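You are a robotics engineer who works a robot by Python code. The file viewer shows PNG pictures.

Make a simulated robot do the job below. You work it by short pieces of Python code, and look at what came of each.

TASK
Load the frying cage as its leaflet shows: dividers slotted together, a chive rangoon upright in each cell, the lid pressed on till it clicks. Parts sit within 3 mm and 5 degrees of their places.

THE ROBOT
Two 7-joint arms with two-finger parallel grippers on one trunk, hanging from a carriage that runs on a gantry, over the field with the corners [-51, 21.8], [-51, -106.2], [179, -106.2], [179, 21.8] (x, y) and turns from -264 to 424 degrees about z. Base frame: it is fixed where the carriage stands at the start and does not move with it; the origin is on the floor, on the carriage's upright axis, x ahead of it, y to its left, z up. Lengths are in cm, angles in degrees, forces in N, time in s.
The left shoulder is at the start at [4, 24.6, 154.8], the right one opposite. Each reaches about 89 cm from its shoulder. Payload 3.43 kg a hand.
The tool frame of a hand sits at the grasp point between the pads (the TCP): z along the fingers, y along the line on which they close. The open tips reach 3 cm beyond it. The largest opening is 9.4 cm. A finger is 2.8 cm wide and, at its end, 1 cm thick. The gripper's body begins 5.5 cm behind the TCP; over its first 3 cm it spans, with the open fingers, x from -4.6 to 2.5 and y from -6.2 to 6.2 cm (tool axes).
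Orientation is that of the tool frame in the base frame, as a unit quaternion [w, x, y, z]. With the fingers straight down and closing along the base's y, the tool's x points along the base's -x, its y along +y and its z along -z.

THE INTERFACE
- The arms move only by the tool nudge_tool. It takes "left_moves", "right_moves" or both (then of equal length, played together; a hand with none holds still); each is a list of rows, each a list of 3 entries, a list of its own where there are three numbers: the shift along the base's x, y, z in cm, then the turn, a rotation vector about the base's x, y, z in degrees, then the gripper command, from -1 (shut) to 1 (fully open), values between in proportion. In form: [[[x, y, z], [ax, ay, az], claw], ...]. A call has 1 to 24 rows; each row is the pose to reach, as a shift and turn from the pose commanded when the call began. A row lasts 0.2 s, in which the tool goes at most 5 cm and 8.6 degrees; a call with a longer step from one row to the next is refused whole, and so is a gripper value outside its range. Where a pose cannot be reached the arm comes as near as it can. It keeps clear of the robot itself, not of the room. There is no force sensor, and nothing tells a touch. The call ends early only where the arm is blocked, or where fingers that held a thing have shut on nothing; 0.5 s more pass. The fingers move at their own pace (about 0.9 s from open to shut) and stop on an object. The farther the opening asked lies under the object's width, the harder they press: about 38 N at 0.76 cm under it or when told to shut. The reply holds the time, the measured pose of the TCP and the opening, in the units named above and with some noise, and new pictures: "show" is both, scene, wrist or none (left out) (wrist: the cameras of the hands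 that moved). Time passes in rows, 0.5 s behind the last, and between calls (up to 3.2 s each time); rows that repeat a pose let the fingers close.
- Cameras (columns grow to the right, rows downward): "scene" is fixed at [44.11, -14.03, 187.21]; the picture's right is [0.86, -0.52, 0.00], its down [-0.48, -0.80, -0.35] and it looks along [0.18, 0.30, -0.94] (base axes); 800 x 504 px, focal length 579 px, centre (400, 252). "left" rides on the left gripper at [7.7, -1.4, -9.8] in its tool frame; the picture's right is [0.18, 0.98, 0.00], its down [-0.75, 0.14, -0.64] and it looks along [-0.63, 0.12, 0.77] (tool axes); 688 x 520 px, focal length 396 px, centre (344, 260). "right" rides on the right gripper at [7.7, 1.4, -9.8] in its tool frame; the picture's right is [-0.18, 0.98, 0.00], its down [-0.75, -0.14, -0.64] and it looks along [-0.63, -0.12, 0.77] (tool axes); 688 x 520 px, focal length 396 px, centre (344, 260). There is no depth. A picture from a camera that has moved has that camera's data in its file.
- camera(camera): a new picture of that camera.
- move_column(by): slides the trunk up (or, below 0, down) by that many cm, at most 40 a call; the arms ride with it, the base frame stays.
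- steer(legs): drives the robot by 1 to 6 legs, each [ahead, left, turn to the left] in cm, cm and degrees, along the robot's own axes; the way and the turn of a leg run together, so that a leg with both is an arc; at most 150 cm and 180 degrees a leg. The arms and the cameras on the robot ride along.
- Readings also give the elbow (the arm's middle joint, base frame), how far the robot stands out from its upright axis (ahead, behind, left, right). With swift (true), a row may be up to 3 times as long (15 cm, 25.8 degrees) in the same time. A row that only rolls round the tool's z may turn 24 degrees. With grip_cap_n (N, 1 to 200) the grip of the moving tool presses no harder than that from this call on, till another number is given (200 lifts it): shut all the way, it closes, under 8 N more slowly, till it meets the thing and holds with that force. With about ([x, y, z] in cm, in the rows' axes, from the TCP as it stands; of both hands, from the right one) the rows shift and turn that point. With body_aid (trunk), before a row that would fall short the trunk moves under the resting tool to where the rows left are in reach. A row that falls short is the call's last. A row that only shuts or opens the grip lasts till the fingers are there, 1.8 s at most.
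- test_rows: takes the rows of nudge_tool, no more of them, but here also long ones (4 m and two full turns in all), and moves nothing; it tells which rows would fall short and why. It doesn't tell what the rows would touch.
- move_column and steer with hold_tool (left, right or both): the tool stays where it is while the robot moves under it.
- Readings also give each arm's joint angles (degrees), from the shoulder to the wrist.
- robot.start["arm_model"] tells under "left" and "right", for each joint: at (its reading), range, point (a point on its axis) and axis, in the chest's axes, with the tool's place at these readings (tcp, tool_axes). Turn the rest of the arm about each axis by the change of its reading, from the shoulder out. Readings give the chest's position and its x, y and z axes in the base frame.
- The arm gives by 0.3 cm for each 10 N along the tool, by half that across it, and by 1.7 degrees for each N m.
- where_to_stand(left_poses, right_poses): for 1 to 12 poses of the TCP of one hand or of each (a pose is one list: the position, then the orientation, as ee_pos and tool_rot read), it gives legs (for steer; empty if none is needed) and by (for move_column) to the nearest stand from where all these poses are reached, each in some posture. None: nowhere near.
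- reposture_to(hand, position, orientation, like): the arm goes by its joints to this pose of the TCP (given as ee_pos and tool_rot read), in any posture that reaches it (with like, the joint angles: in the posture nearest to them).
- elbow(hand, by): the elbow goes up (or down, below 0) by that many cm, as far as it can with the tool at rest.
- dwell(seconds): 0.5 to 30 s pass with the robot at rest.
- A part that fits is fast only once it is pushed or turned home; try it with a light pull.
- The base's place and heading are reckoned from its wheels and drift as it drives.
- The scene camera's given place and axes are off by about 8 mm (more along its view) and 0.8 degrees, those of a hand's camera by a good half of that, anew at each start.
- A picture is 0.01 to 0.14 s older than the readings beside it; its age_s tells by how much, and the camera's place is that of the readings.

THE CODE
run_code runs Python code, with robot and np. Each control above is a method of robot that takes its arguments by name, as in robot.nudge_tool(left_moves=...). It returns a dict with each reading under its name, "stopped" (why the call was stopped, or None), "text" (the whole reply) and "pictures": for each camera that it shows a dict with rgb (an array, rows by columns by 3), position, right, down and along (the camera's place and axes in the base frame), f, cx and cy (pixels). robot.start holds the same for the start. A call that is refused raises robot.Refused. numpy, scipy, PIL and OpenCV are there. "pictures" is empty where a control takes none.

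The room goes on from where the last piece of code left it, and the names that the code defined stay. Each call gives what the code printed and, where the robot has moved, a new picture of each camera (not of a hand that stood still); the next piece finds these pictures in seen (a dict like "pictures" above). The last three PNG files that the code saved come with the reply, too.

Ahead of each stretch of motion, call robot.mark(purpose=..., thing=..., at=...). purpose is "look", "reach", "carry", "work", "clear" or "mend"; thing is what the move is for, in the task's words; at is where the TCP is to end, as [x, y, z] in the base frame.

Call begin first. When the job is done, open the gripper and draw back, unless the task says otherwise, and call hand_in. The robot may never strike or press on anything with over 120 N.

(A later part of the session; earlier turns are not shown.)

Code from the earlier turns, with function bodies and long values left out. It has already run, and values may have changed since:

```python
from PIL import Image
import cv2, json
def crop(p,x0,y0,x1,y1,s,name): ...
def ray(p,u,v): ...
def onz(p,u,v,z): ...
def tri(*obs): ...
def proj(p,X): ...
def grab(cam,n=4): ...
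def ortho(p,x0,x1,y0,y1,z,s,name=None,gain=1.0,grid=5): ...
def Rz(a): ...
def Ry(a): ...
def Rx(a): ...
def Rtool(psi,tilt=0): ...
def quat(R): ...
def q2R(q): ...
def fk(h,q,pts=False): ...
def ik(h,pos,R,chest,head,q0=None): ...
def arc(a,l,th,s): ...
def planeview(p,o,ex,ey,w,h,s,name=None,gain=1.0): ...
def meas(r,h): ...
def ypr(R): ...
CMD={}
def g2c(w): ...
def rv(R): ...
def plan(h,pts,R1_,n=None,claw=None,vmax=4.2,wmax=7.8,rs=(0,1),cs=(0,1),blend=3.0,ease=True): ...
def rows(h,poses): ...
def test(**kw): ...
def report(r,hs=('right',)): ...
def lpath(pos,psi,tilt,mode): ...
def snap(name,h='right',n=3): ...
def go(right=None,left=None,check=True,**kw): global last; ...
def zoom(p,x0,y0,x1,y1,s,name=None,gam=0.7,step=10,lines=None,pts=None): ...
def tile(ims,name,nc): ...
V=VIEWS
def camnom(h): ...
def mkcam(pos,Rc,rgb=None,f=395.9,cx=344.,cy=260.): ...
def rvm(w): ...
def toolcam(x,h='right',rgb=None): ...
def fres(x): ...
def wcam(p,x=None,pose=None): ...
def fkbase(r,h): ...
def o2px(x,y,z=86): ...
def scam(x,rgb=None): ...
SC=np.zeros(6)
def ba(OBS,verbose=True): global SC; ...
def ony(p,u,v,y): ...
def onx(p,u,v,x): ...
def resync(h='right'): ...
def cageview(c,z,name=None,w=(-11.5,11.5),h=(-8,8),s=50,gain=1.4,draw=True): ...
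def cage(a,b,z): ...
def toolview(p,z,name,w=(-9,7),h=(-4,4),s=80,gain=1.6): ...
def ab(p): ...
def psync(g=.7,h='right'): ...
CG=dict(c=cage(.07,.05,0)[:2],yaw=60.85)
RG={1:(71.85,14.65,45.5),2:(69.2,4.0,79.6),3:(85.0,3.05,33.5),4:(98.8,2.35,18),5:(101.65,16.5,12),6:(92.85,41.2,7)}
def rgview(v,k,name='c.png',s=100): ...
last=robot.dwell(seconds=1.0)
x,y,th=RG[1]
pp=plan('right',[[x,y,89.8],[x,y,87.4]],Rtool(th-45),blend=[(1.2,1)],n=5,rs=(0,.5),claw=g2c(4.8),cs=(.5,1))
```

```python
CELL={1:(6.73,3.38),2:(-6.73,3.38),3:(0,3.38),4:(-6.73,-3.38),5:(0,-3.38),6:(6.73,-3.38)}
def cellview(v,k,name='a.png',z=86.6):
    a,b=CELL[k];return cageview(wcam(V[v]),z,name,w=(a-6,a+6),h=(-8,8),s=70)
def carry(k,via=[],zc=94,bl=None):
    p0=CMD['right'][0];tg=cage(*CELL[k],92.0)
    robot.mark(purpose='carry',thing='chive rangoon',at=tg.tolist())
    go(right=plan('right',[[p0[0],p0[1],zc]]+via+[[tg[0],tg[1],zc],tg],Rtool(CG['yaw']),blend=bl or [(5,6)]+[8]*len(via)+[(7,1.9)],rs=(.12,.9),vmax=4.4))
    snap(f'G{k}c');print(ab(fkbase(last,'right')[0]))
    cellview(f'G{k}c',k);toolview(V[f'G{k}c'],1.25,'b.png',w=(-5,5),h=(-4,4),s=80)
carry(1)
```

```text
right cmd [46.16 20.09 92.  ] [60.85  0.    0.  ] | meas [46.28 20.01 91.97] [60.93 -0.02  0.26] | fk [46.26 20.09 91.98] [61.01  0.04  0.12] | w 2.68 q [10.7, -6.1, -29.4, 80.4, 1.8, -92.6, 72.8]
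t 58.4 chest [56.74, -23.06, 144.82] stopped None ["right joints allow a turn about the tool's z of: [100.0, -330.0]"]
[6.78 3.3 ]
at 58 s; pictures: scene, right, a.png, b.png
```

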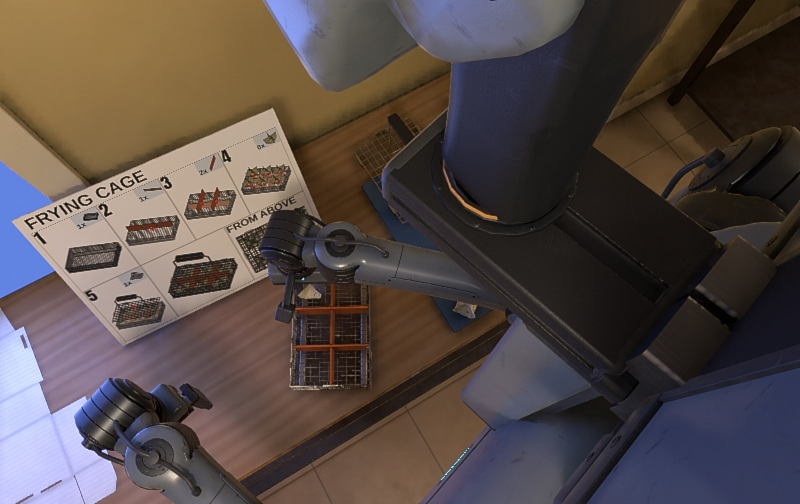

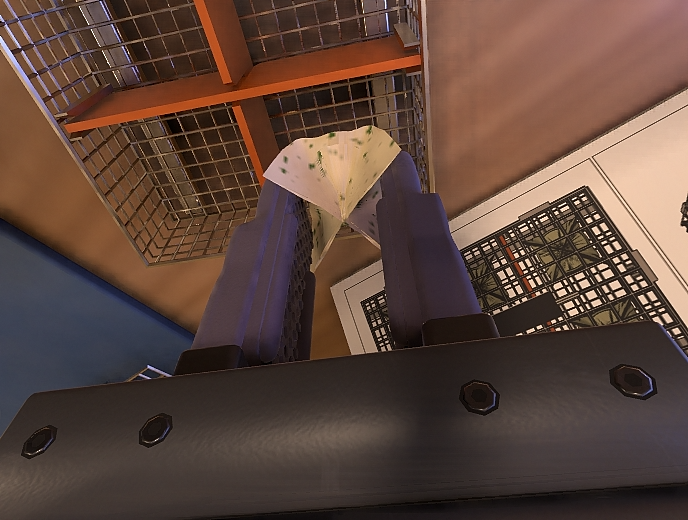

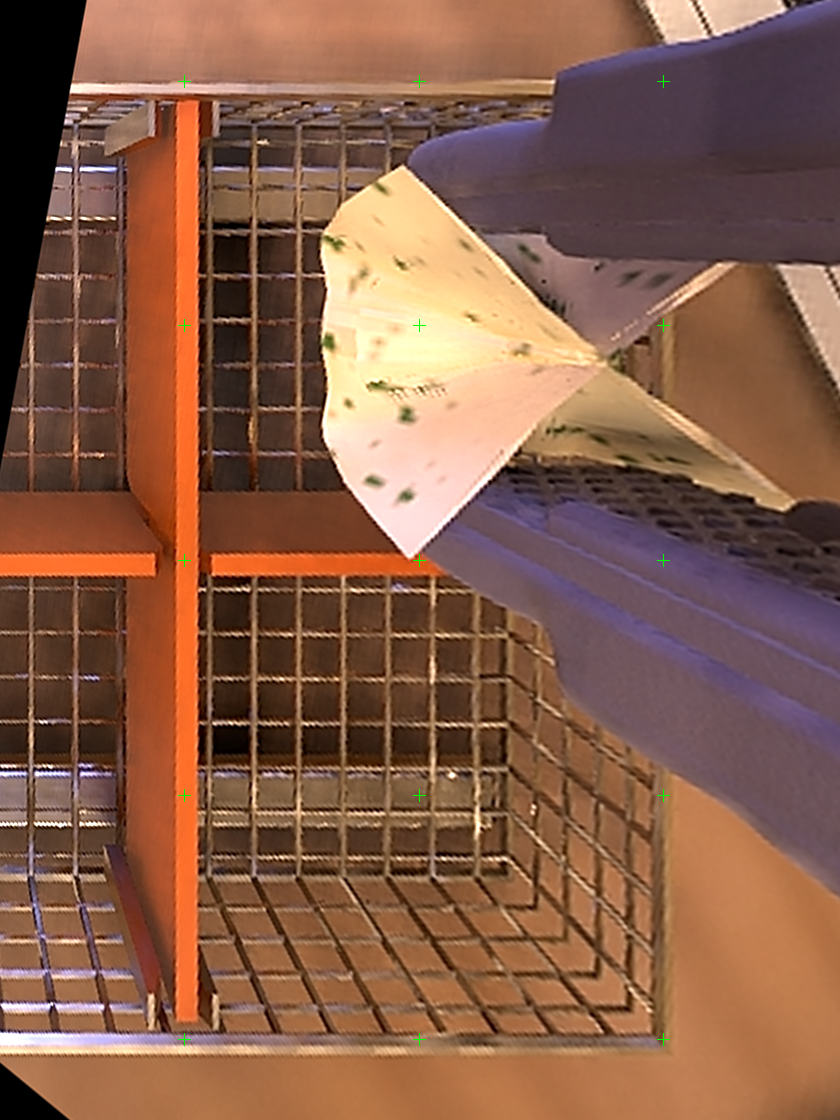

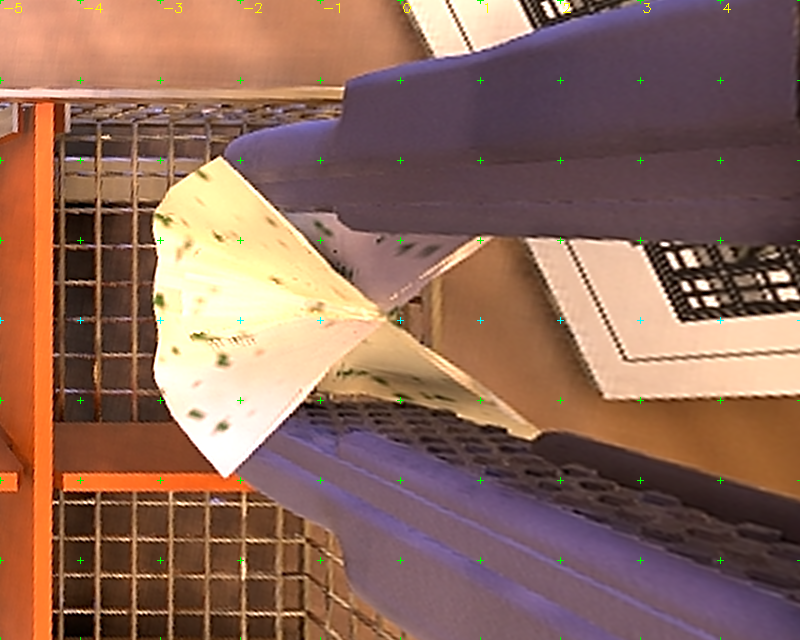

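```python
CG=dict(c=cage(.04,-.07,0)[:2],yaw=60.8)
psync(.6)
tg=cage(6.8,3.36,87.45)
robot.mark(purpose='carry',thing='chive rangoon',at=tg.tolist())
pp=plan('right',[tg],Rtool(CG['yaw']),n=5)
go(right=pp,grip_cap_n=2.5);snap('G1p');print(ab(fkbase(last,'right')[0]))
toolview(V['G1p'],1.25,'b.png',w=(-5,5),h=(-4,4),s=80)
robot.mark(purpose='clear',thing='chive rangoon',at=tg.tolist())
go(right=[(pp[-1][0],pp[-1][1],g2c(3.8))]);snap('G1r')
def placed(v,k,name='a.png'):
    a,b=CELL[k];s=100;im=cageview(wcam(V[v]),86.15,None,w=(a-5,a+5),h=(b-4.5,b+4.5),s=s,draw=False,gain=1.3)
    for t in range(4):
        d=Rz(45+90*t)[:2,0]*3.05*s;cv2.line(im,(500,450),(int(500+d[0]),int(450-d[1])),(255,0,0),1,cv2.LINE_AA)
    c=wcam(V[v])
    f=lambda A,B:tuple(int(round(u)) for u in (ab(onz(c,*proj(c,cage(A,B,86.57)),86.15))-[a,b])*[s,-s]+[500,450])
    for A in (-3.36,3.36): cv2.line(im,f(A,-6.6),f(A,6.6),(0,255,0),1)
    cv2.line(im,f(a-4,0),f(a+4,0),(0,255,0),1)
    Image.fromarray(im).save(name)
placed('G1r',1)
```

```text
right cmd [46.3  20.14 87.45] [60.8  0.   0. ] | meas [46.3  19.96 87.5 ] [60.51  0.    0.  ] | fk [46.21 20.1  87.54] [60.46  0.09  0.08] | w 2.7 q [11.4, -6.8, -29.1, 72.1, 2.3, -85.3, 72.7]
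t 59.7 chest [56.74, -23.06, 144.83] stopped None ["right joints allow a turn about the tool's z of: [40.0, -360.0]"]
[6.72 3.42]
right cmd [46.3  20.14 87.45] [60.8  0.   0. ] | meas [46.24 20.16 87.35] [60.51  0.    0.  ] | fk [46.23 20.15 87.42] [60.46  0.04  0.05] | w 3.8 q [11.5, -6.8, -29.1, 71.8, 2.3, -85.1, 72.7]
t 60.5 chest [56.73, -23.06, 144.81] stopped None ["right joints allow a turn about the tool's z of: [40.0, -360.0]"]
at 61 s; pictures: scene, right, b.png, a.png
```

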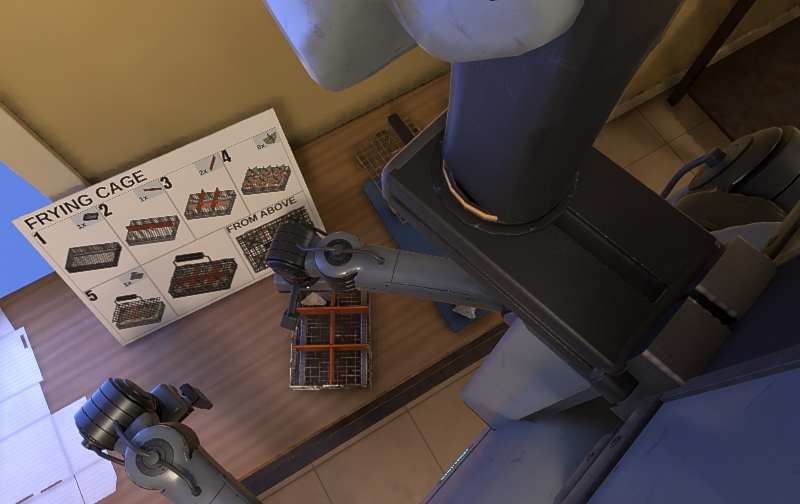

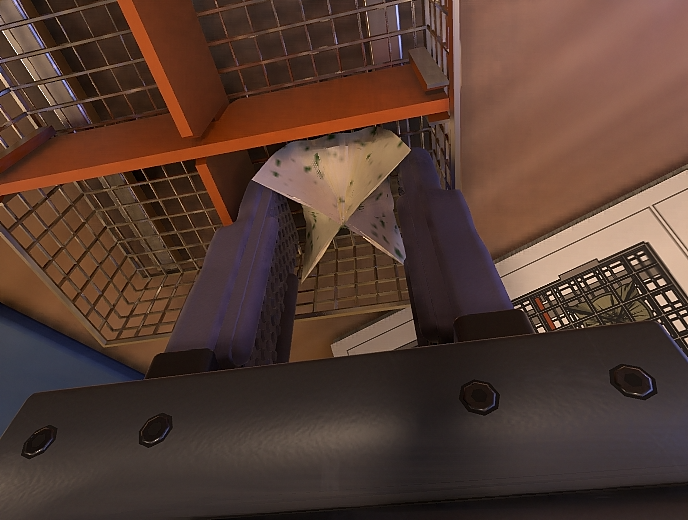

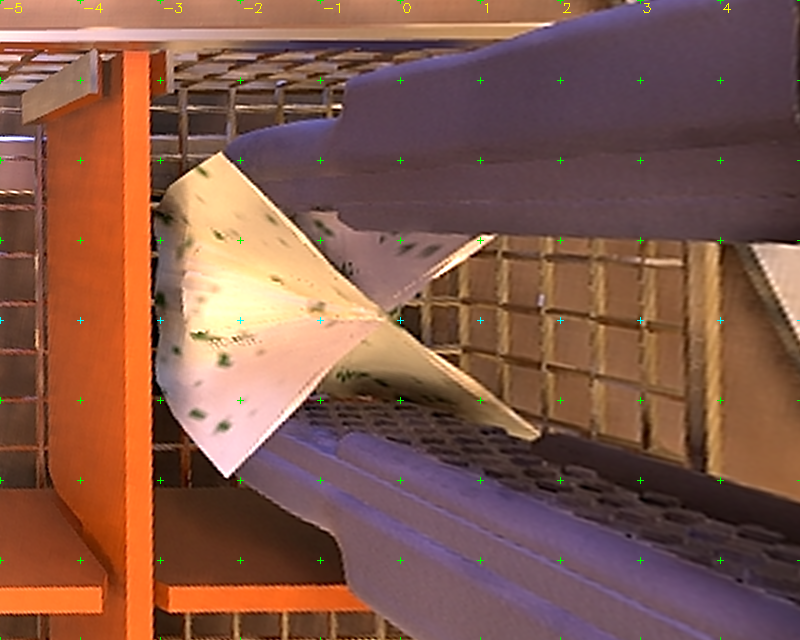

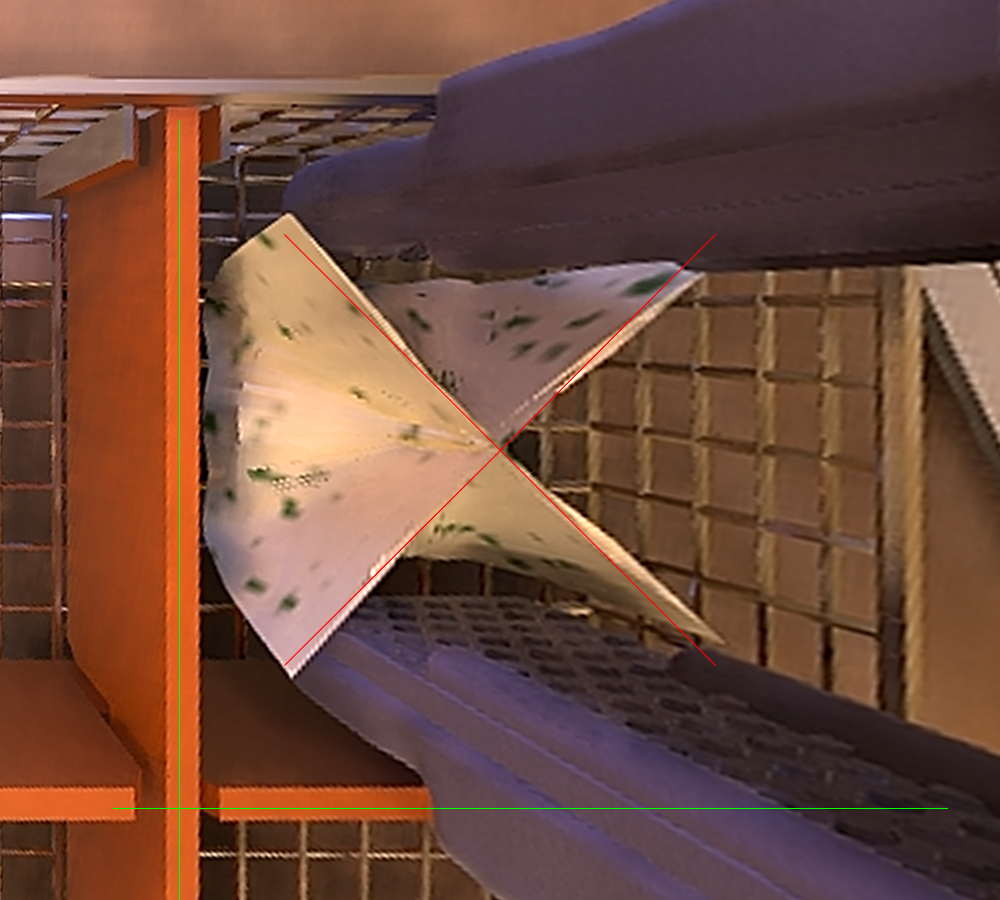

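```python
PSI={2:-45,3:45,4:45,5:45,6:45}
def reach(k,via=[],zc=94.5,bl=None):
    p0=CMD['right'][0];x,y,th=RG[k];zh=91 if k!=6 else 90.2
    robot.mark(purpose='reach',thing='chive rangoon',at=[x,y,zh])
    go(right=plan('right',[[p0[0],p0[1],zc]]+via+[[x,y,zc],[x,y,zh]],Rtool(th+PSI[k]),blend=bl or [(4,7)]+[8]*len(via)+[(8,3.3)],rs=(.17,.9),claw=g2c(5.2),cs=(.25,.7),vmax=4.6))
    snap(f'G{k}h');rgview(f'G{k}h',k)
    S=grab('scene',4);cageview(scam(SC,S['rgb']),86.3,'b.png',s=40);return S
RG[2]=(69.05,4.08,80)
SS={};SS[2]=reach(2)
```

```text
right cmd [69.05  4.08 91.  ] [35.  0.  0.] | meas [68.8   3.99 91.21] [35.06 -0.1   0.33] | fk [68.85  4.22 91.15] [35.07 -0.13  0.32] | w 5.29 q [-32.0, 10.6, -17.2, 121.0, 11.4, -87.1, 79.3]
t 63.1 chest [56.74, -23.06, 144.85] stopped None ["right joints allow a turn about the tool's z of: [140.0, -310.0]"]
at 63 s; pictures: scene, right, c.png, b.png
```

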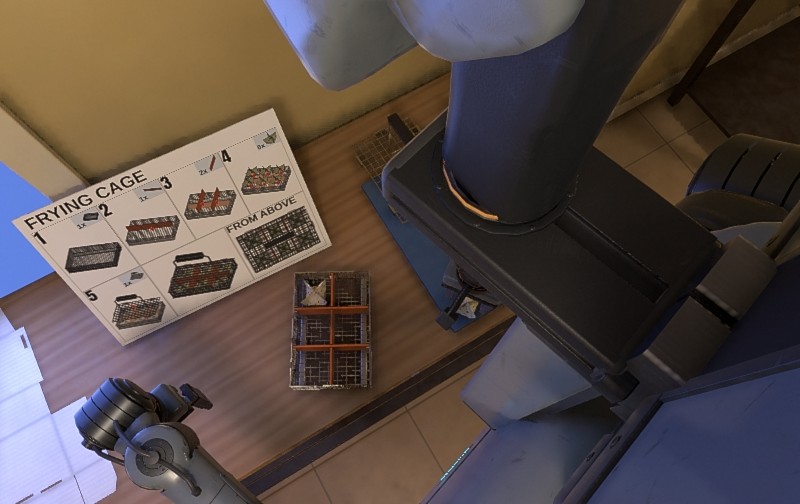

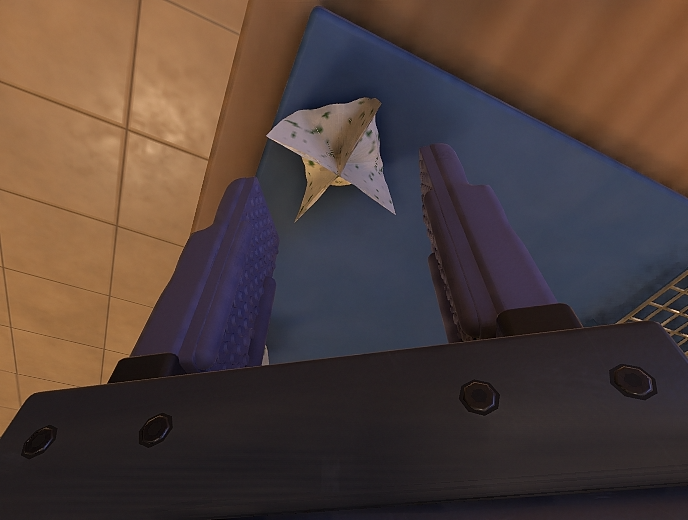

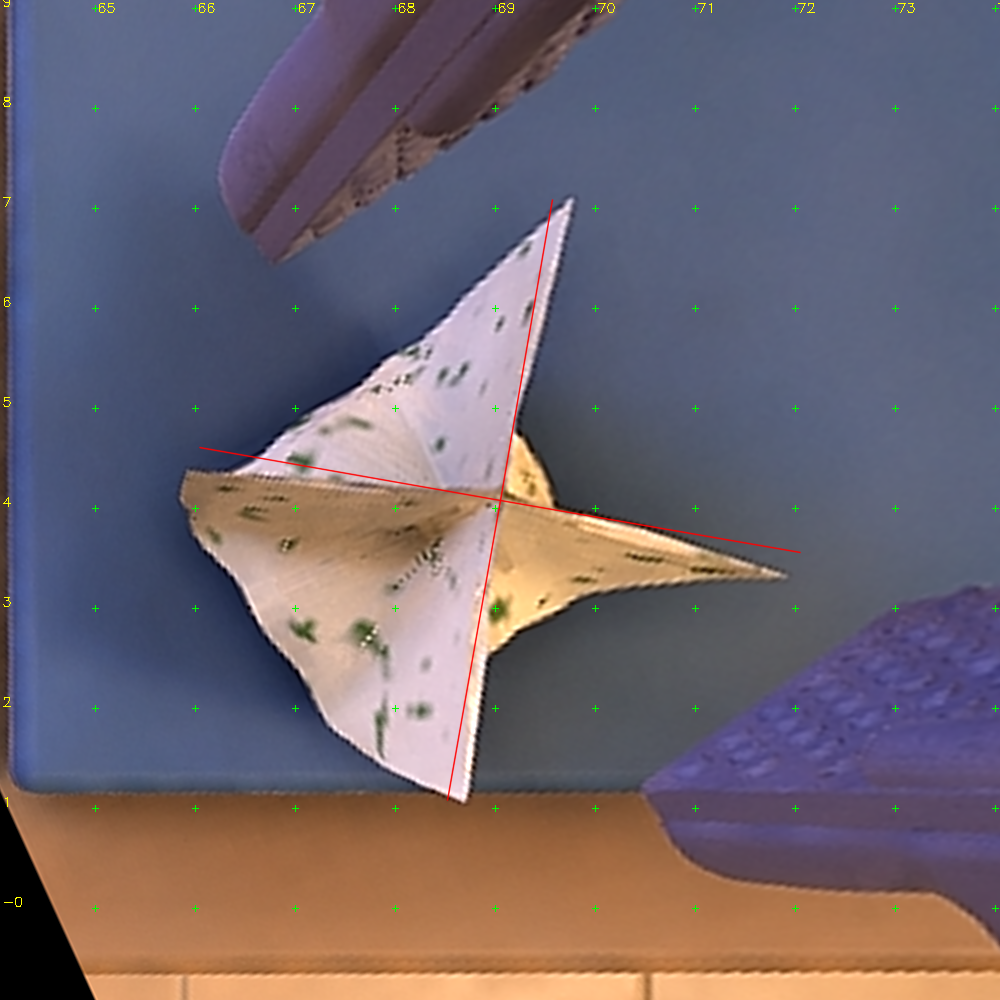

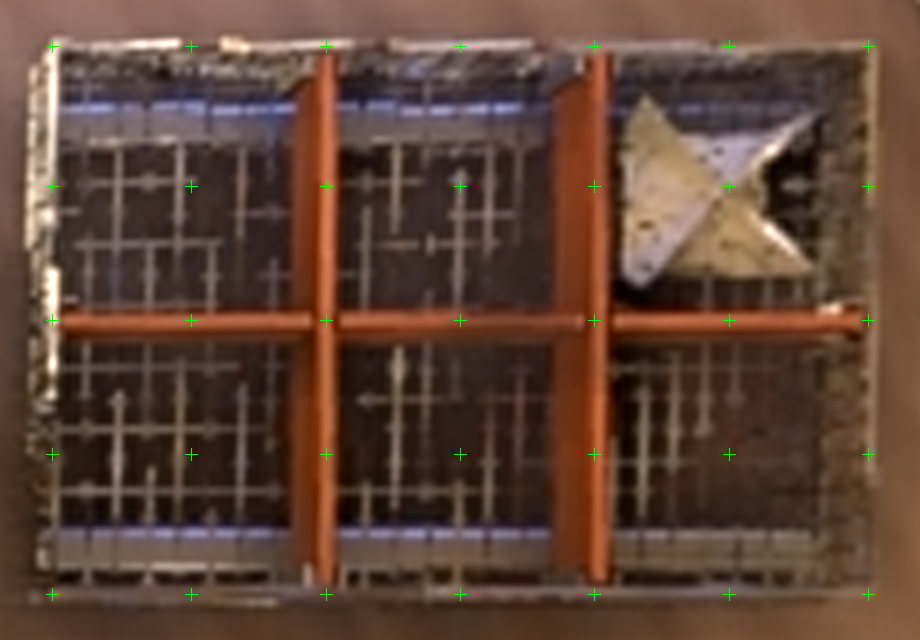

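```python
def grip(k):
    psync(.5);x,y,th=RG[k];z=87.4 if k!=6 else 86.55
    robot.mark(purpose='reach',thing='chive rangoon',at=[x,y,z])
    pp=plan('right',[[x,y,z+2.2],[x,y,z]],Rtool(th+PSI[k]),blend=[(1,1)],n=4,rs=(0,.5),claw=g2c(4.4),cs=(.2,.8))
    go(right=pp+[(pp[-1][0],pp[-1][1],-1)],grip_cap_n=3)
    snap(f'G{k}g');toolview(V[f'G{k}g'],1.25,'c.png',w=(-5,5),h=(-4,4),s=80)
RG[2]=(69.07,4.08,80.2);grip(2)
```

```text
right cmd [69.07  4.08 87.4 ] [35.2  0.   0. ] | meas [68.99  3.98 87.3 ] [35.17  0.18  0.18] | fk [68.99  4.07 87.36] [35.1   0.04  0.26] | w 2.89 q [-31.8, 7.8, -15.4, 114.4, 10.7, -81.4, 77.1]
t 67.4 chest [56.74, -23.06, 144.85] stopped None ["right joints allow a turn about the tool's z of: [140.0, -360.0]"]
at 67 s; pictures: scene, right, c.png
```

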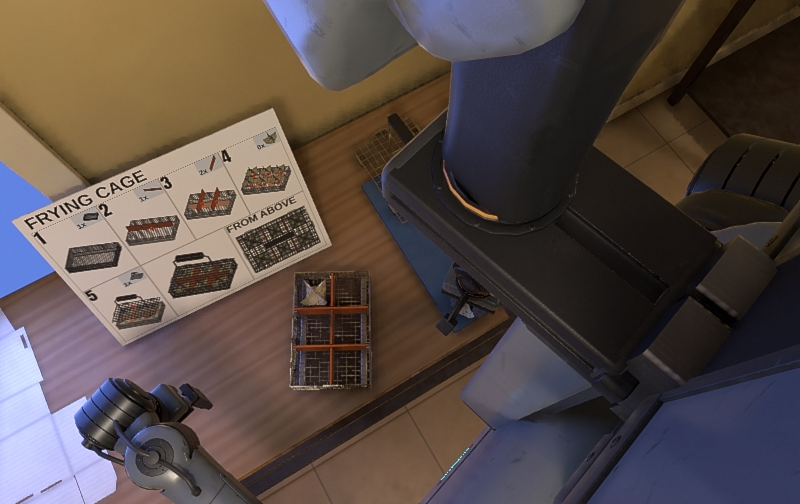

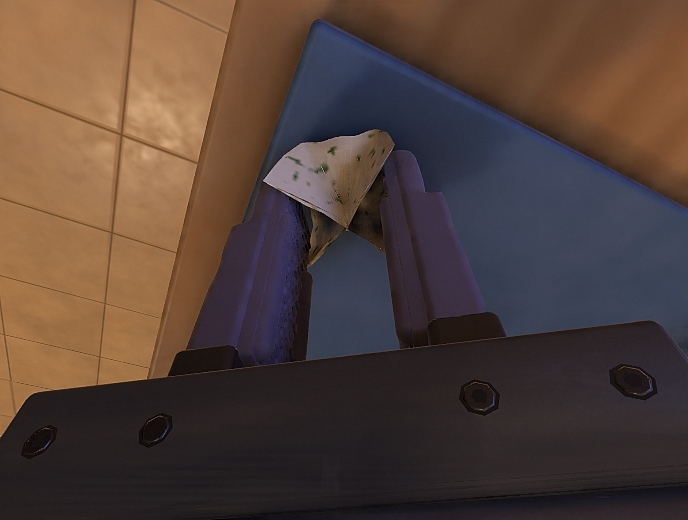

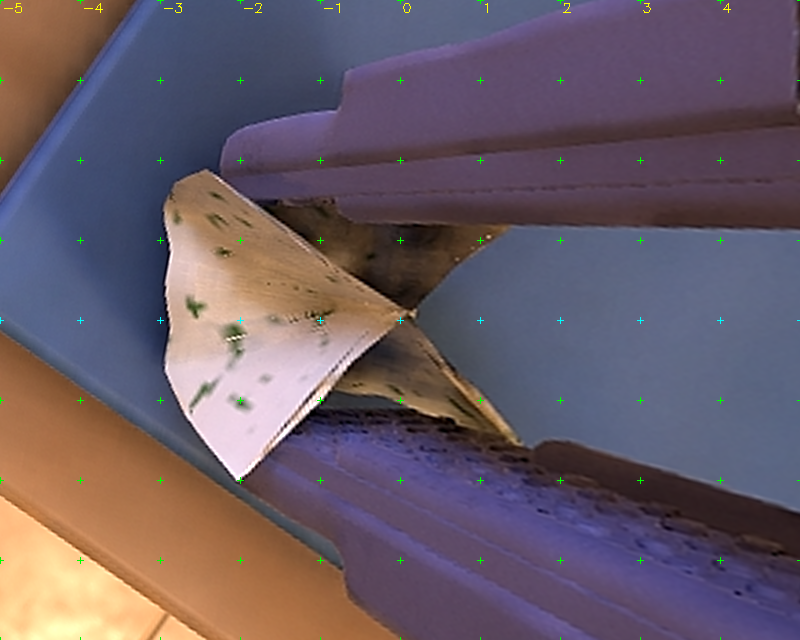

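```python
CELL={1:(6.73,3.38),2:(0,3.38),3:(-6.73,3.38),4:(6.73,-3.38),5:(0,-3.38),6:(-6.73,-3.38)}
carry(2)
```

```text
right cmd [42.96 14.21 92.  ] [60.8  0.   0. ] | meas [42.77 14.24 91.97] [60.51 -0.14 -0.21] | fk [42.79 14.34 91.85] [60.57 -0.17 -0.24] | w 2.88 q [8.5, -6.3, -38.8, 82.4, 4.9, -93.2, 79.4]
t 69.8 chest [56.74, -23.07, 144.85] stopped None ["right joints allow a turn about the tool's z of: [90.0, -330.0]"]
[0.02 3.59]
at 70 s; pictures: scene, right, a.png, b.png
```

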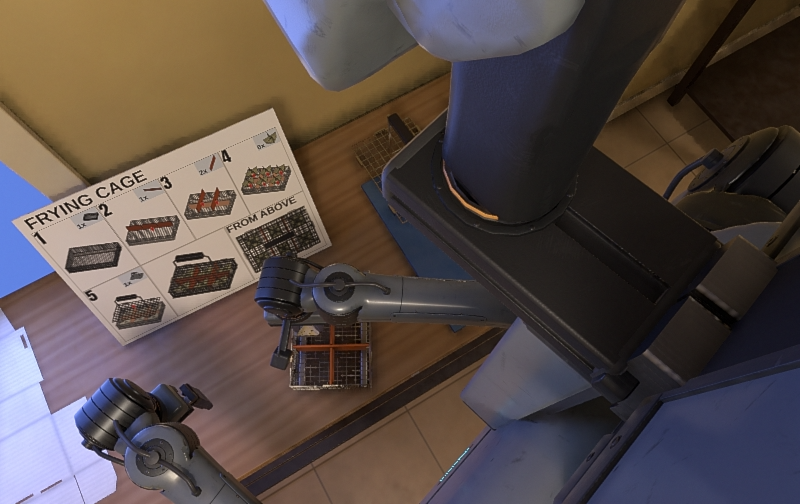

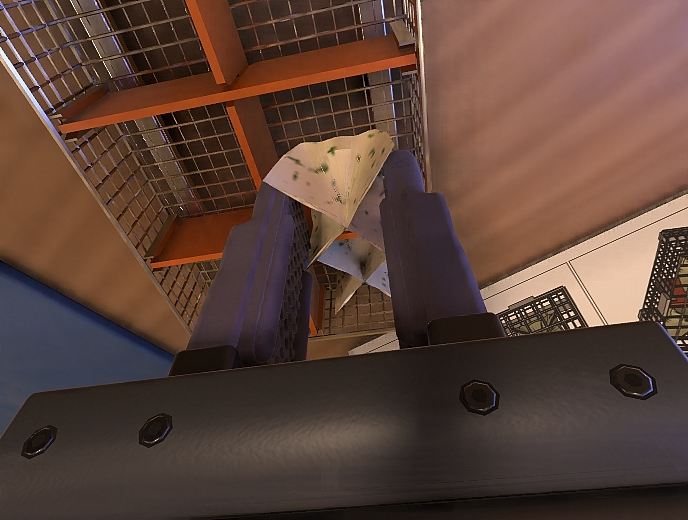

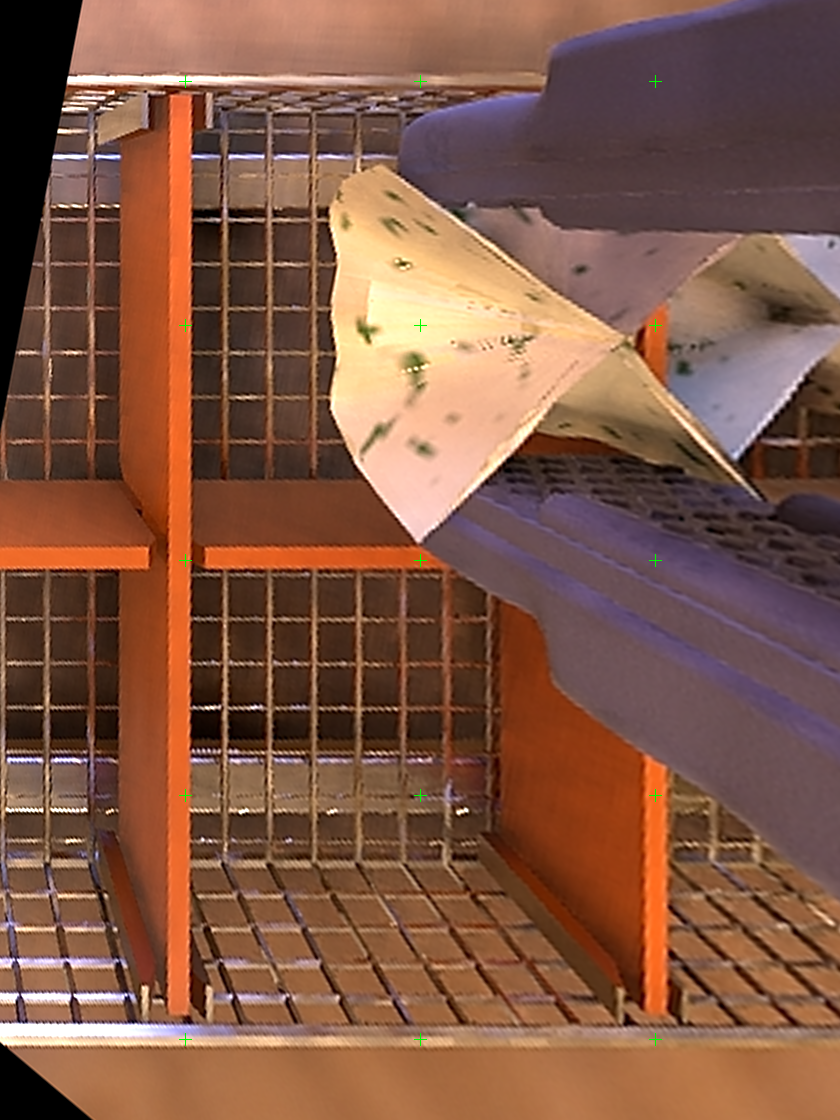

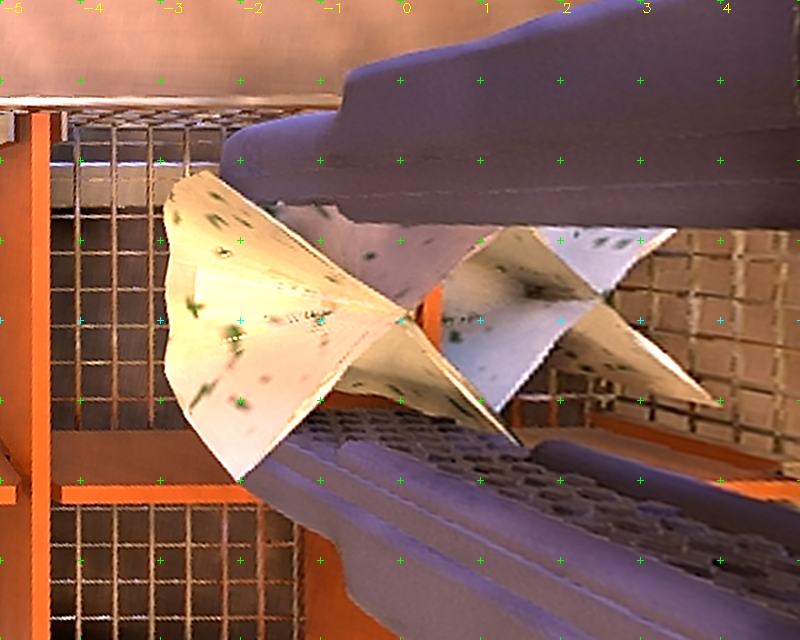

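```python
def place(k,da=0,db=0,dy=0,z=87.35):
    psync(.6);a,b=CELL[k];tg=cage(a+da,b+db,z)
    robot.mark(purpose='carry',thing='chive rangoon',at=tg.tolist())
    pp=plan('right',[cage(a+da,b+db,90.8),tg],Rtool(CG['yaw']+dy),n=5,blend=.8,rs=(0,.4))
    go(right=pp);print(ab(fkbase(last,'right')[0]))
    e=ab(fkbase(last,'right')[0])-[a+da,b+db]
    if np.linalg.norm(e)>.19: snap(f'G{k}p');placed(f'G{k}p',k);print('not released');return
    robot.mark(purpose='clear',thing='chive rangoon',at=tg.tolist())
    go(right=[(pp[-1][0],pp[-1][1],g2c(3.9))]);snap(f'G{k}r');placed(f'G{k}r',k)
CG=dict(c=cage(-.04,.03,0)[:2],yaw=60.75)
place(2)
```

```text
right cmd [42.92 14.2  87.35] [60.75  0.    0.  ] | meas [43.12 14.03 87.43] [60.57  0.24  0.27] | fk [42.95 14.   87.54] [60.7   0.34  0.28] | w 2.88 q [7.8, -7.0, -37.7, 75.7, 4.8, -85.9, 78.4]
t 71.2 chest [56.74, -23.06, 144.85] stopped None ["right joints allow a turn about the tool's z of: [40.0, -360.0]"]
[-0.16  3.26]
not released
at 71 s; pictures: scene, right, a.png
```

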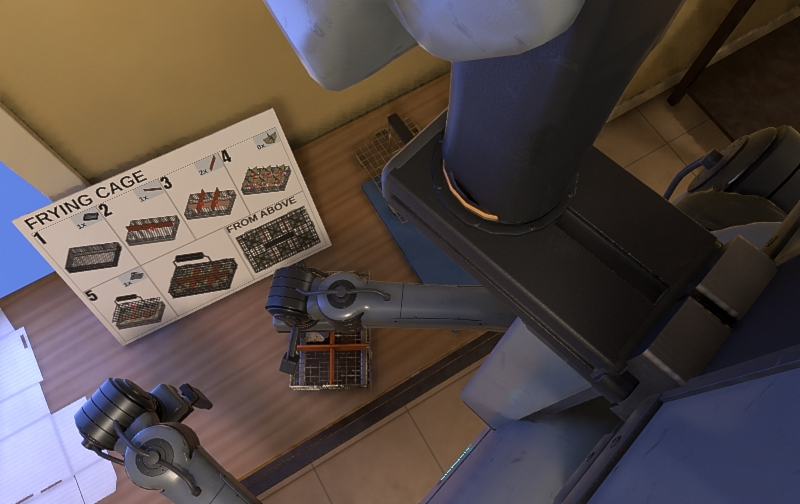

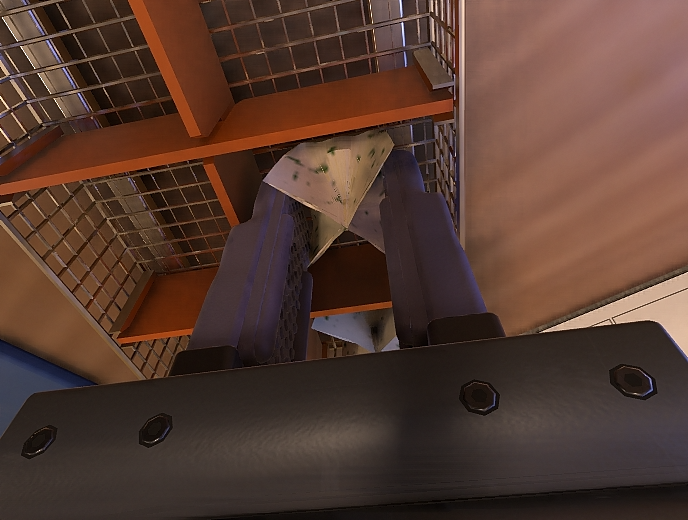

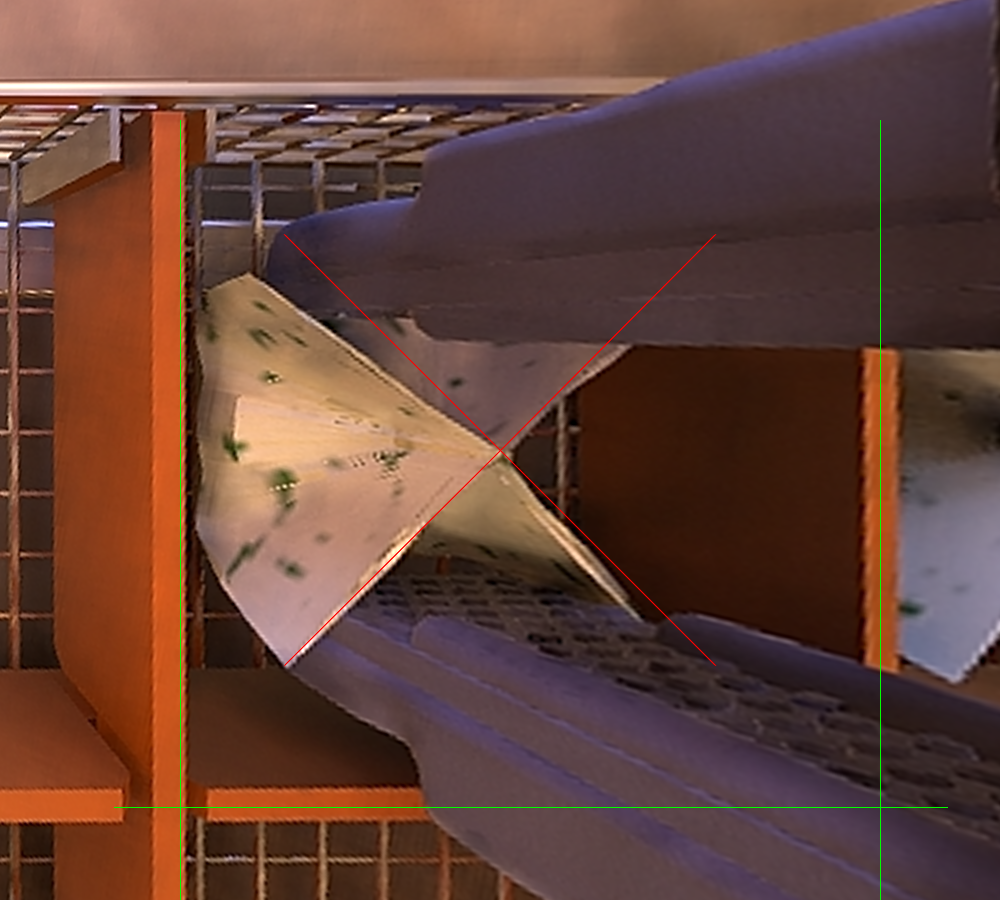

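```python
def finish(k,da,db,dz,dy=0):
    p0,R0_,_=CMD['right'];tg=p0+Rz(CG['yaw'])@[da,db,dz];R=Rz(dy)@R0_
    robot.mark(purpose='carry',thing='chive rangoon',at=tg.tolist())
    go(right=[(tg,R,-1),(tg,R,g2c(3.9))]);print(ab(fkbase(last,'right')[0]));snap(f'G{k}r');placed(f'G{k}r',k)
finish(2,.02,.08,-.15)
```

```text
right cmd [42.86 14.25 87.2 ] [60.75  0.    0.  ] | meas [42.91 14.08 87.31] [60.57  0.24  0.27] | fk [42.88 14.15 87.32] [60.63  0.3   0.23] | w 3.88 q [8.1, -7.2, -37.6, 74.9, 4.8, -85.5, 78.4]
t 72.2 chest [56.73, -23.06, 144.85] stopped None ["right joints allow a turn about the tool's z of: [40.0, -360.0]"]
[-0.07  3.39]
at 72 s; pictures: scene, right, a.png
```

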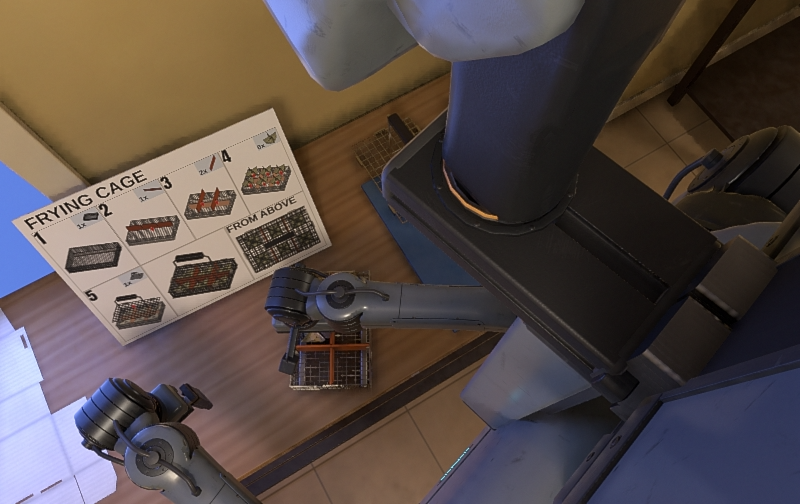

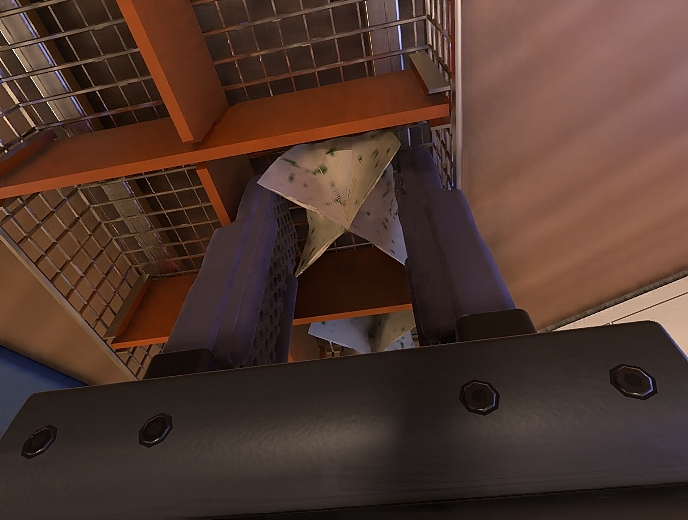

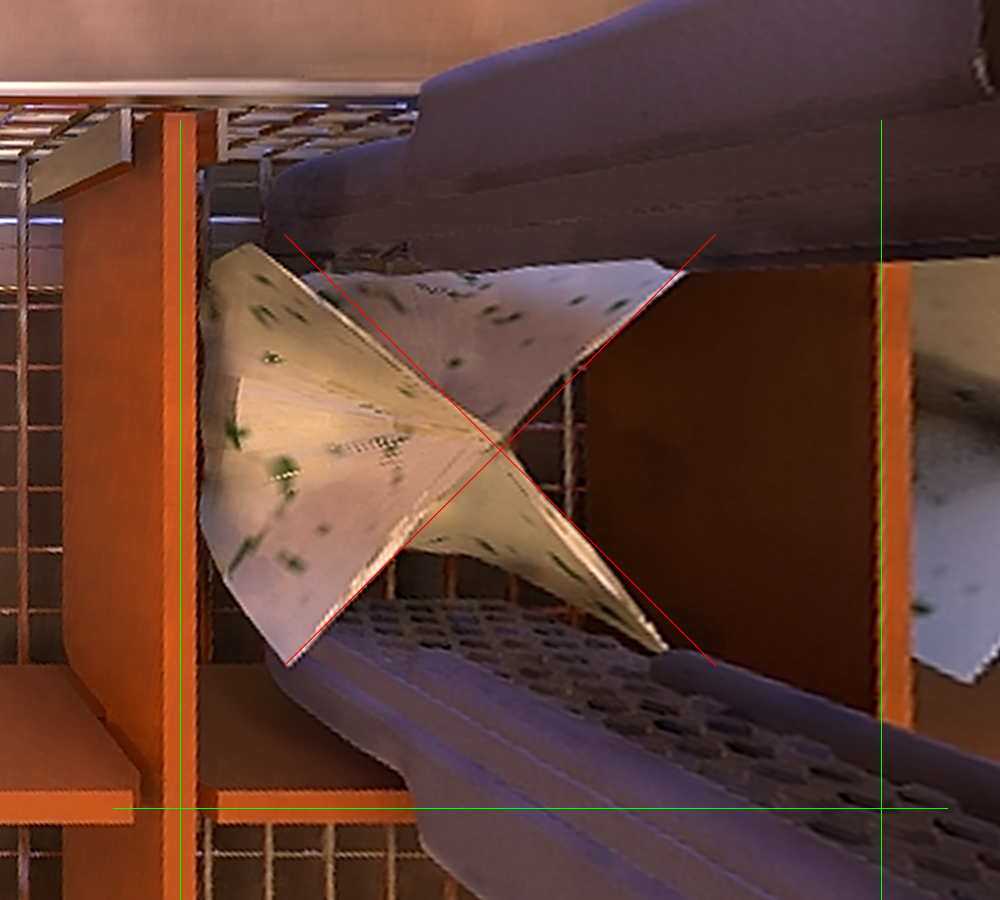

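```python
SS[3]=reach(3)
```

```text
right cmd [85.    3.05 91.  ] [78.5  0.   0. ] | meas [85.07  2.91 91.31] [78.64  0.1   0.23] | fk [85.01  2.98 91.18] [78.56  0.06  0.21] | w 5.17 q [-29.2, -11.1, 12.6, 120.0, 74.1, -86.8, -63.4]
t 76.8 chest [56.72, -23.06, 144.82] stopped None ["right joints allow a turn about the tool's z of: [240.0, 0.0]"]
at 77 s; pictures: scene, right, c.png, b.png
```

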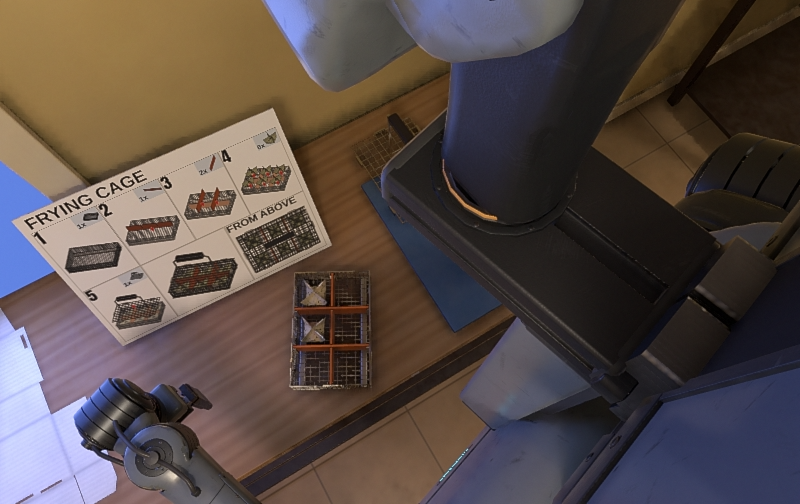

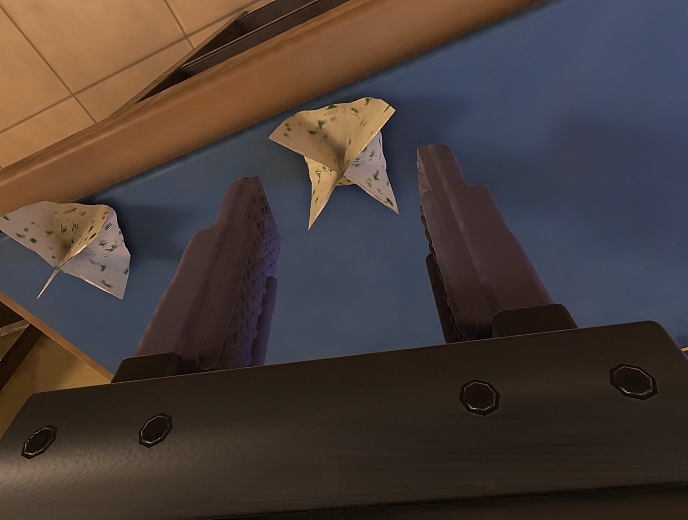

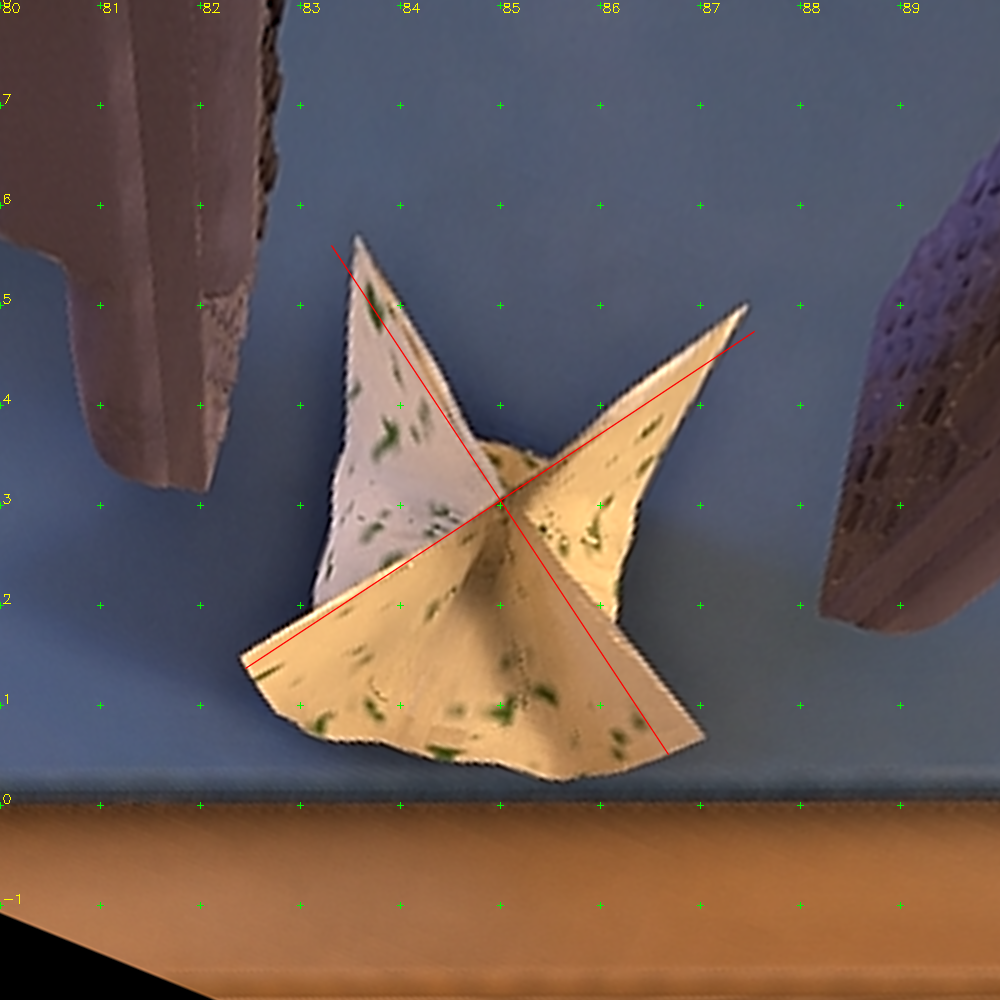

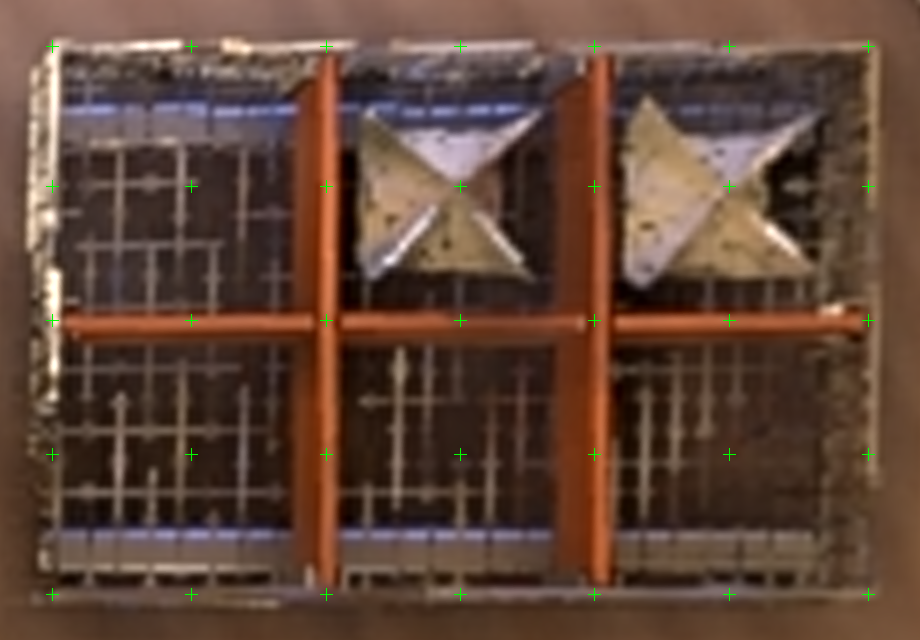

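```python
RG[3]=(85.08,3.14,34.7);grip(3)
assert 2.5<last['right_grip_width']<3.3
carry(3)
```

```text
Traceback (most recent call last):
  File "code49", line 2, in <module>
    RG[3]=(85.08,3.14,34.7);grip(3)
                            ~~~~^^^
  File "code44", line 6, in grip
    go(right=pp+[(pp[-1][0],pp[-1][1],-1)],grip_cap_n=3)
    ~~^^^^^^^^^^^^^^^^^^^^^^^^^^^^^^^^^^^^^^^^^^^^^^^^^^
  File "code13", line 10, in go
    if 'every row is in reach' not in t: raise RuntimeError(t)
                                         ^^^^^^^^^^^^^^^^^^^^^
RuntimeError: right hand would fall short: row 1, 2, 3, 4, 5 (row 1: the arm would meet the robot's body; short by 0.6 cm and 0.0 degrees; another posture of the arm reaches the last pose; with body_aid the robot looks for a place from which the rows are in reach)
at 77 s; pictures: scene
```

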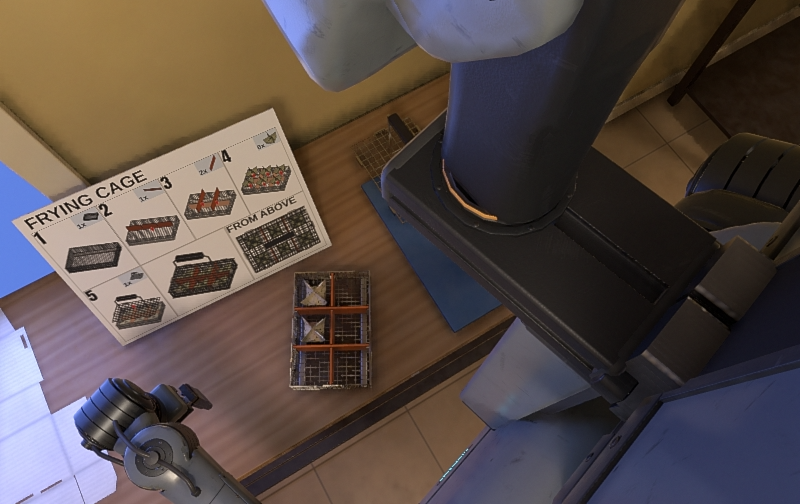

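```python
print(last['right_elbow'])
p0,R0_,c0=CMD['right']
for d in ([0,0,2],[0,0,-2],[2,0,0],[-2,0,0],[0,2,0],[0,-2,0]):
    print(d,end=' ');test(right=[(p0+np.array(d),R0_,c0)])
for a in (-8,8):
    print(a,end=' ');test(right=[(p0,Rz(a)@R0_,c0)])
chest=np.array([56.72,-23.1,144.84])
for q0 in ([-29,10,-15,120,0,-87,20],[-29,20,-20,120,0,-87,30],[-29,0,0,120,0,-87,20]):
    print(ik('right',p0,R0_,chest,105.65,q0))
```

```text
[77.31, -27.51, 114.19]
[0, 0, 2] every row is in reach
[0, 0, -2] right hand would fall short: row 1 (row 1: the arm would meet the robot's body; short by 2.0 cm and 0.0 degrees; another posture of the arm reaches the last pose; with body_aid the robot looks for a place from which the rows are in reach)
[2, 0, 0] every row is in reach
[-2, 0, 0] every row is in reach
[0, 2, 0] every row is in reach
[0, -2, 0] right hand would fall short: row 1 (row 1: the arm would meet the robot's body; short by 2.0 cm and 0.0 degrees; another posture of the arm reaches the last pose; with body_aid the robot looks for a place from which the rows are in reach)
-8 every row is in reach
8 every row is in reach
(array([-33.88, -20.69,  25.83, 123.72,  11.92, -84.64, -17.38]), np.float64(0.001630870708313843), array([ 73.26, -30.51, 116.56]))
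(array([-33.89, -20.52,  25.41, 123.7 ,  13.48, -84.65, -18.51]), np.float64(0.001983150517958975), array([ 73.34, -30.5 , 116.54]))
(array([-33.83, -21.  ,  26.66, 123.77,   8.92, -84.62, -15.21]), np.float64(0.0014686889820786028), array([ 73.12, -30.51, 116.59]))
at 77 s; pictures: scene
```

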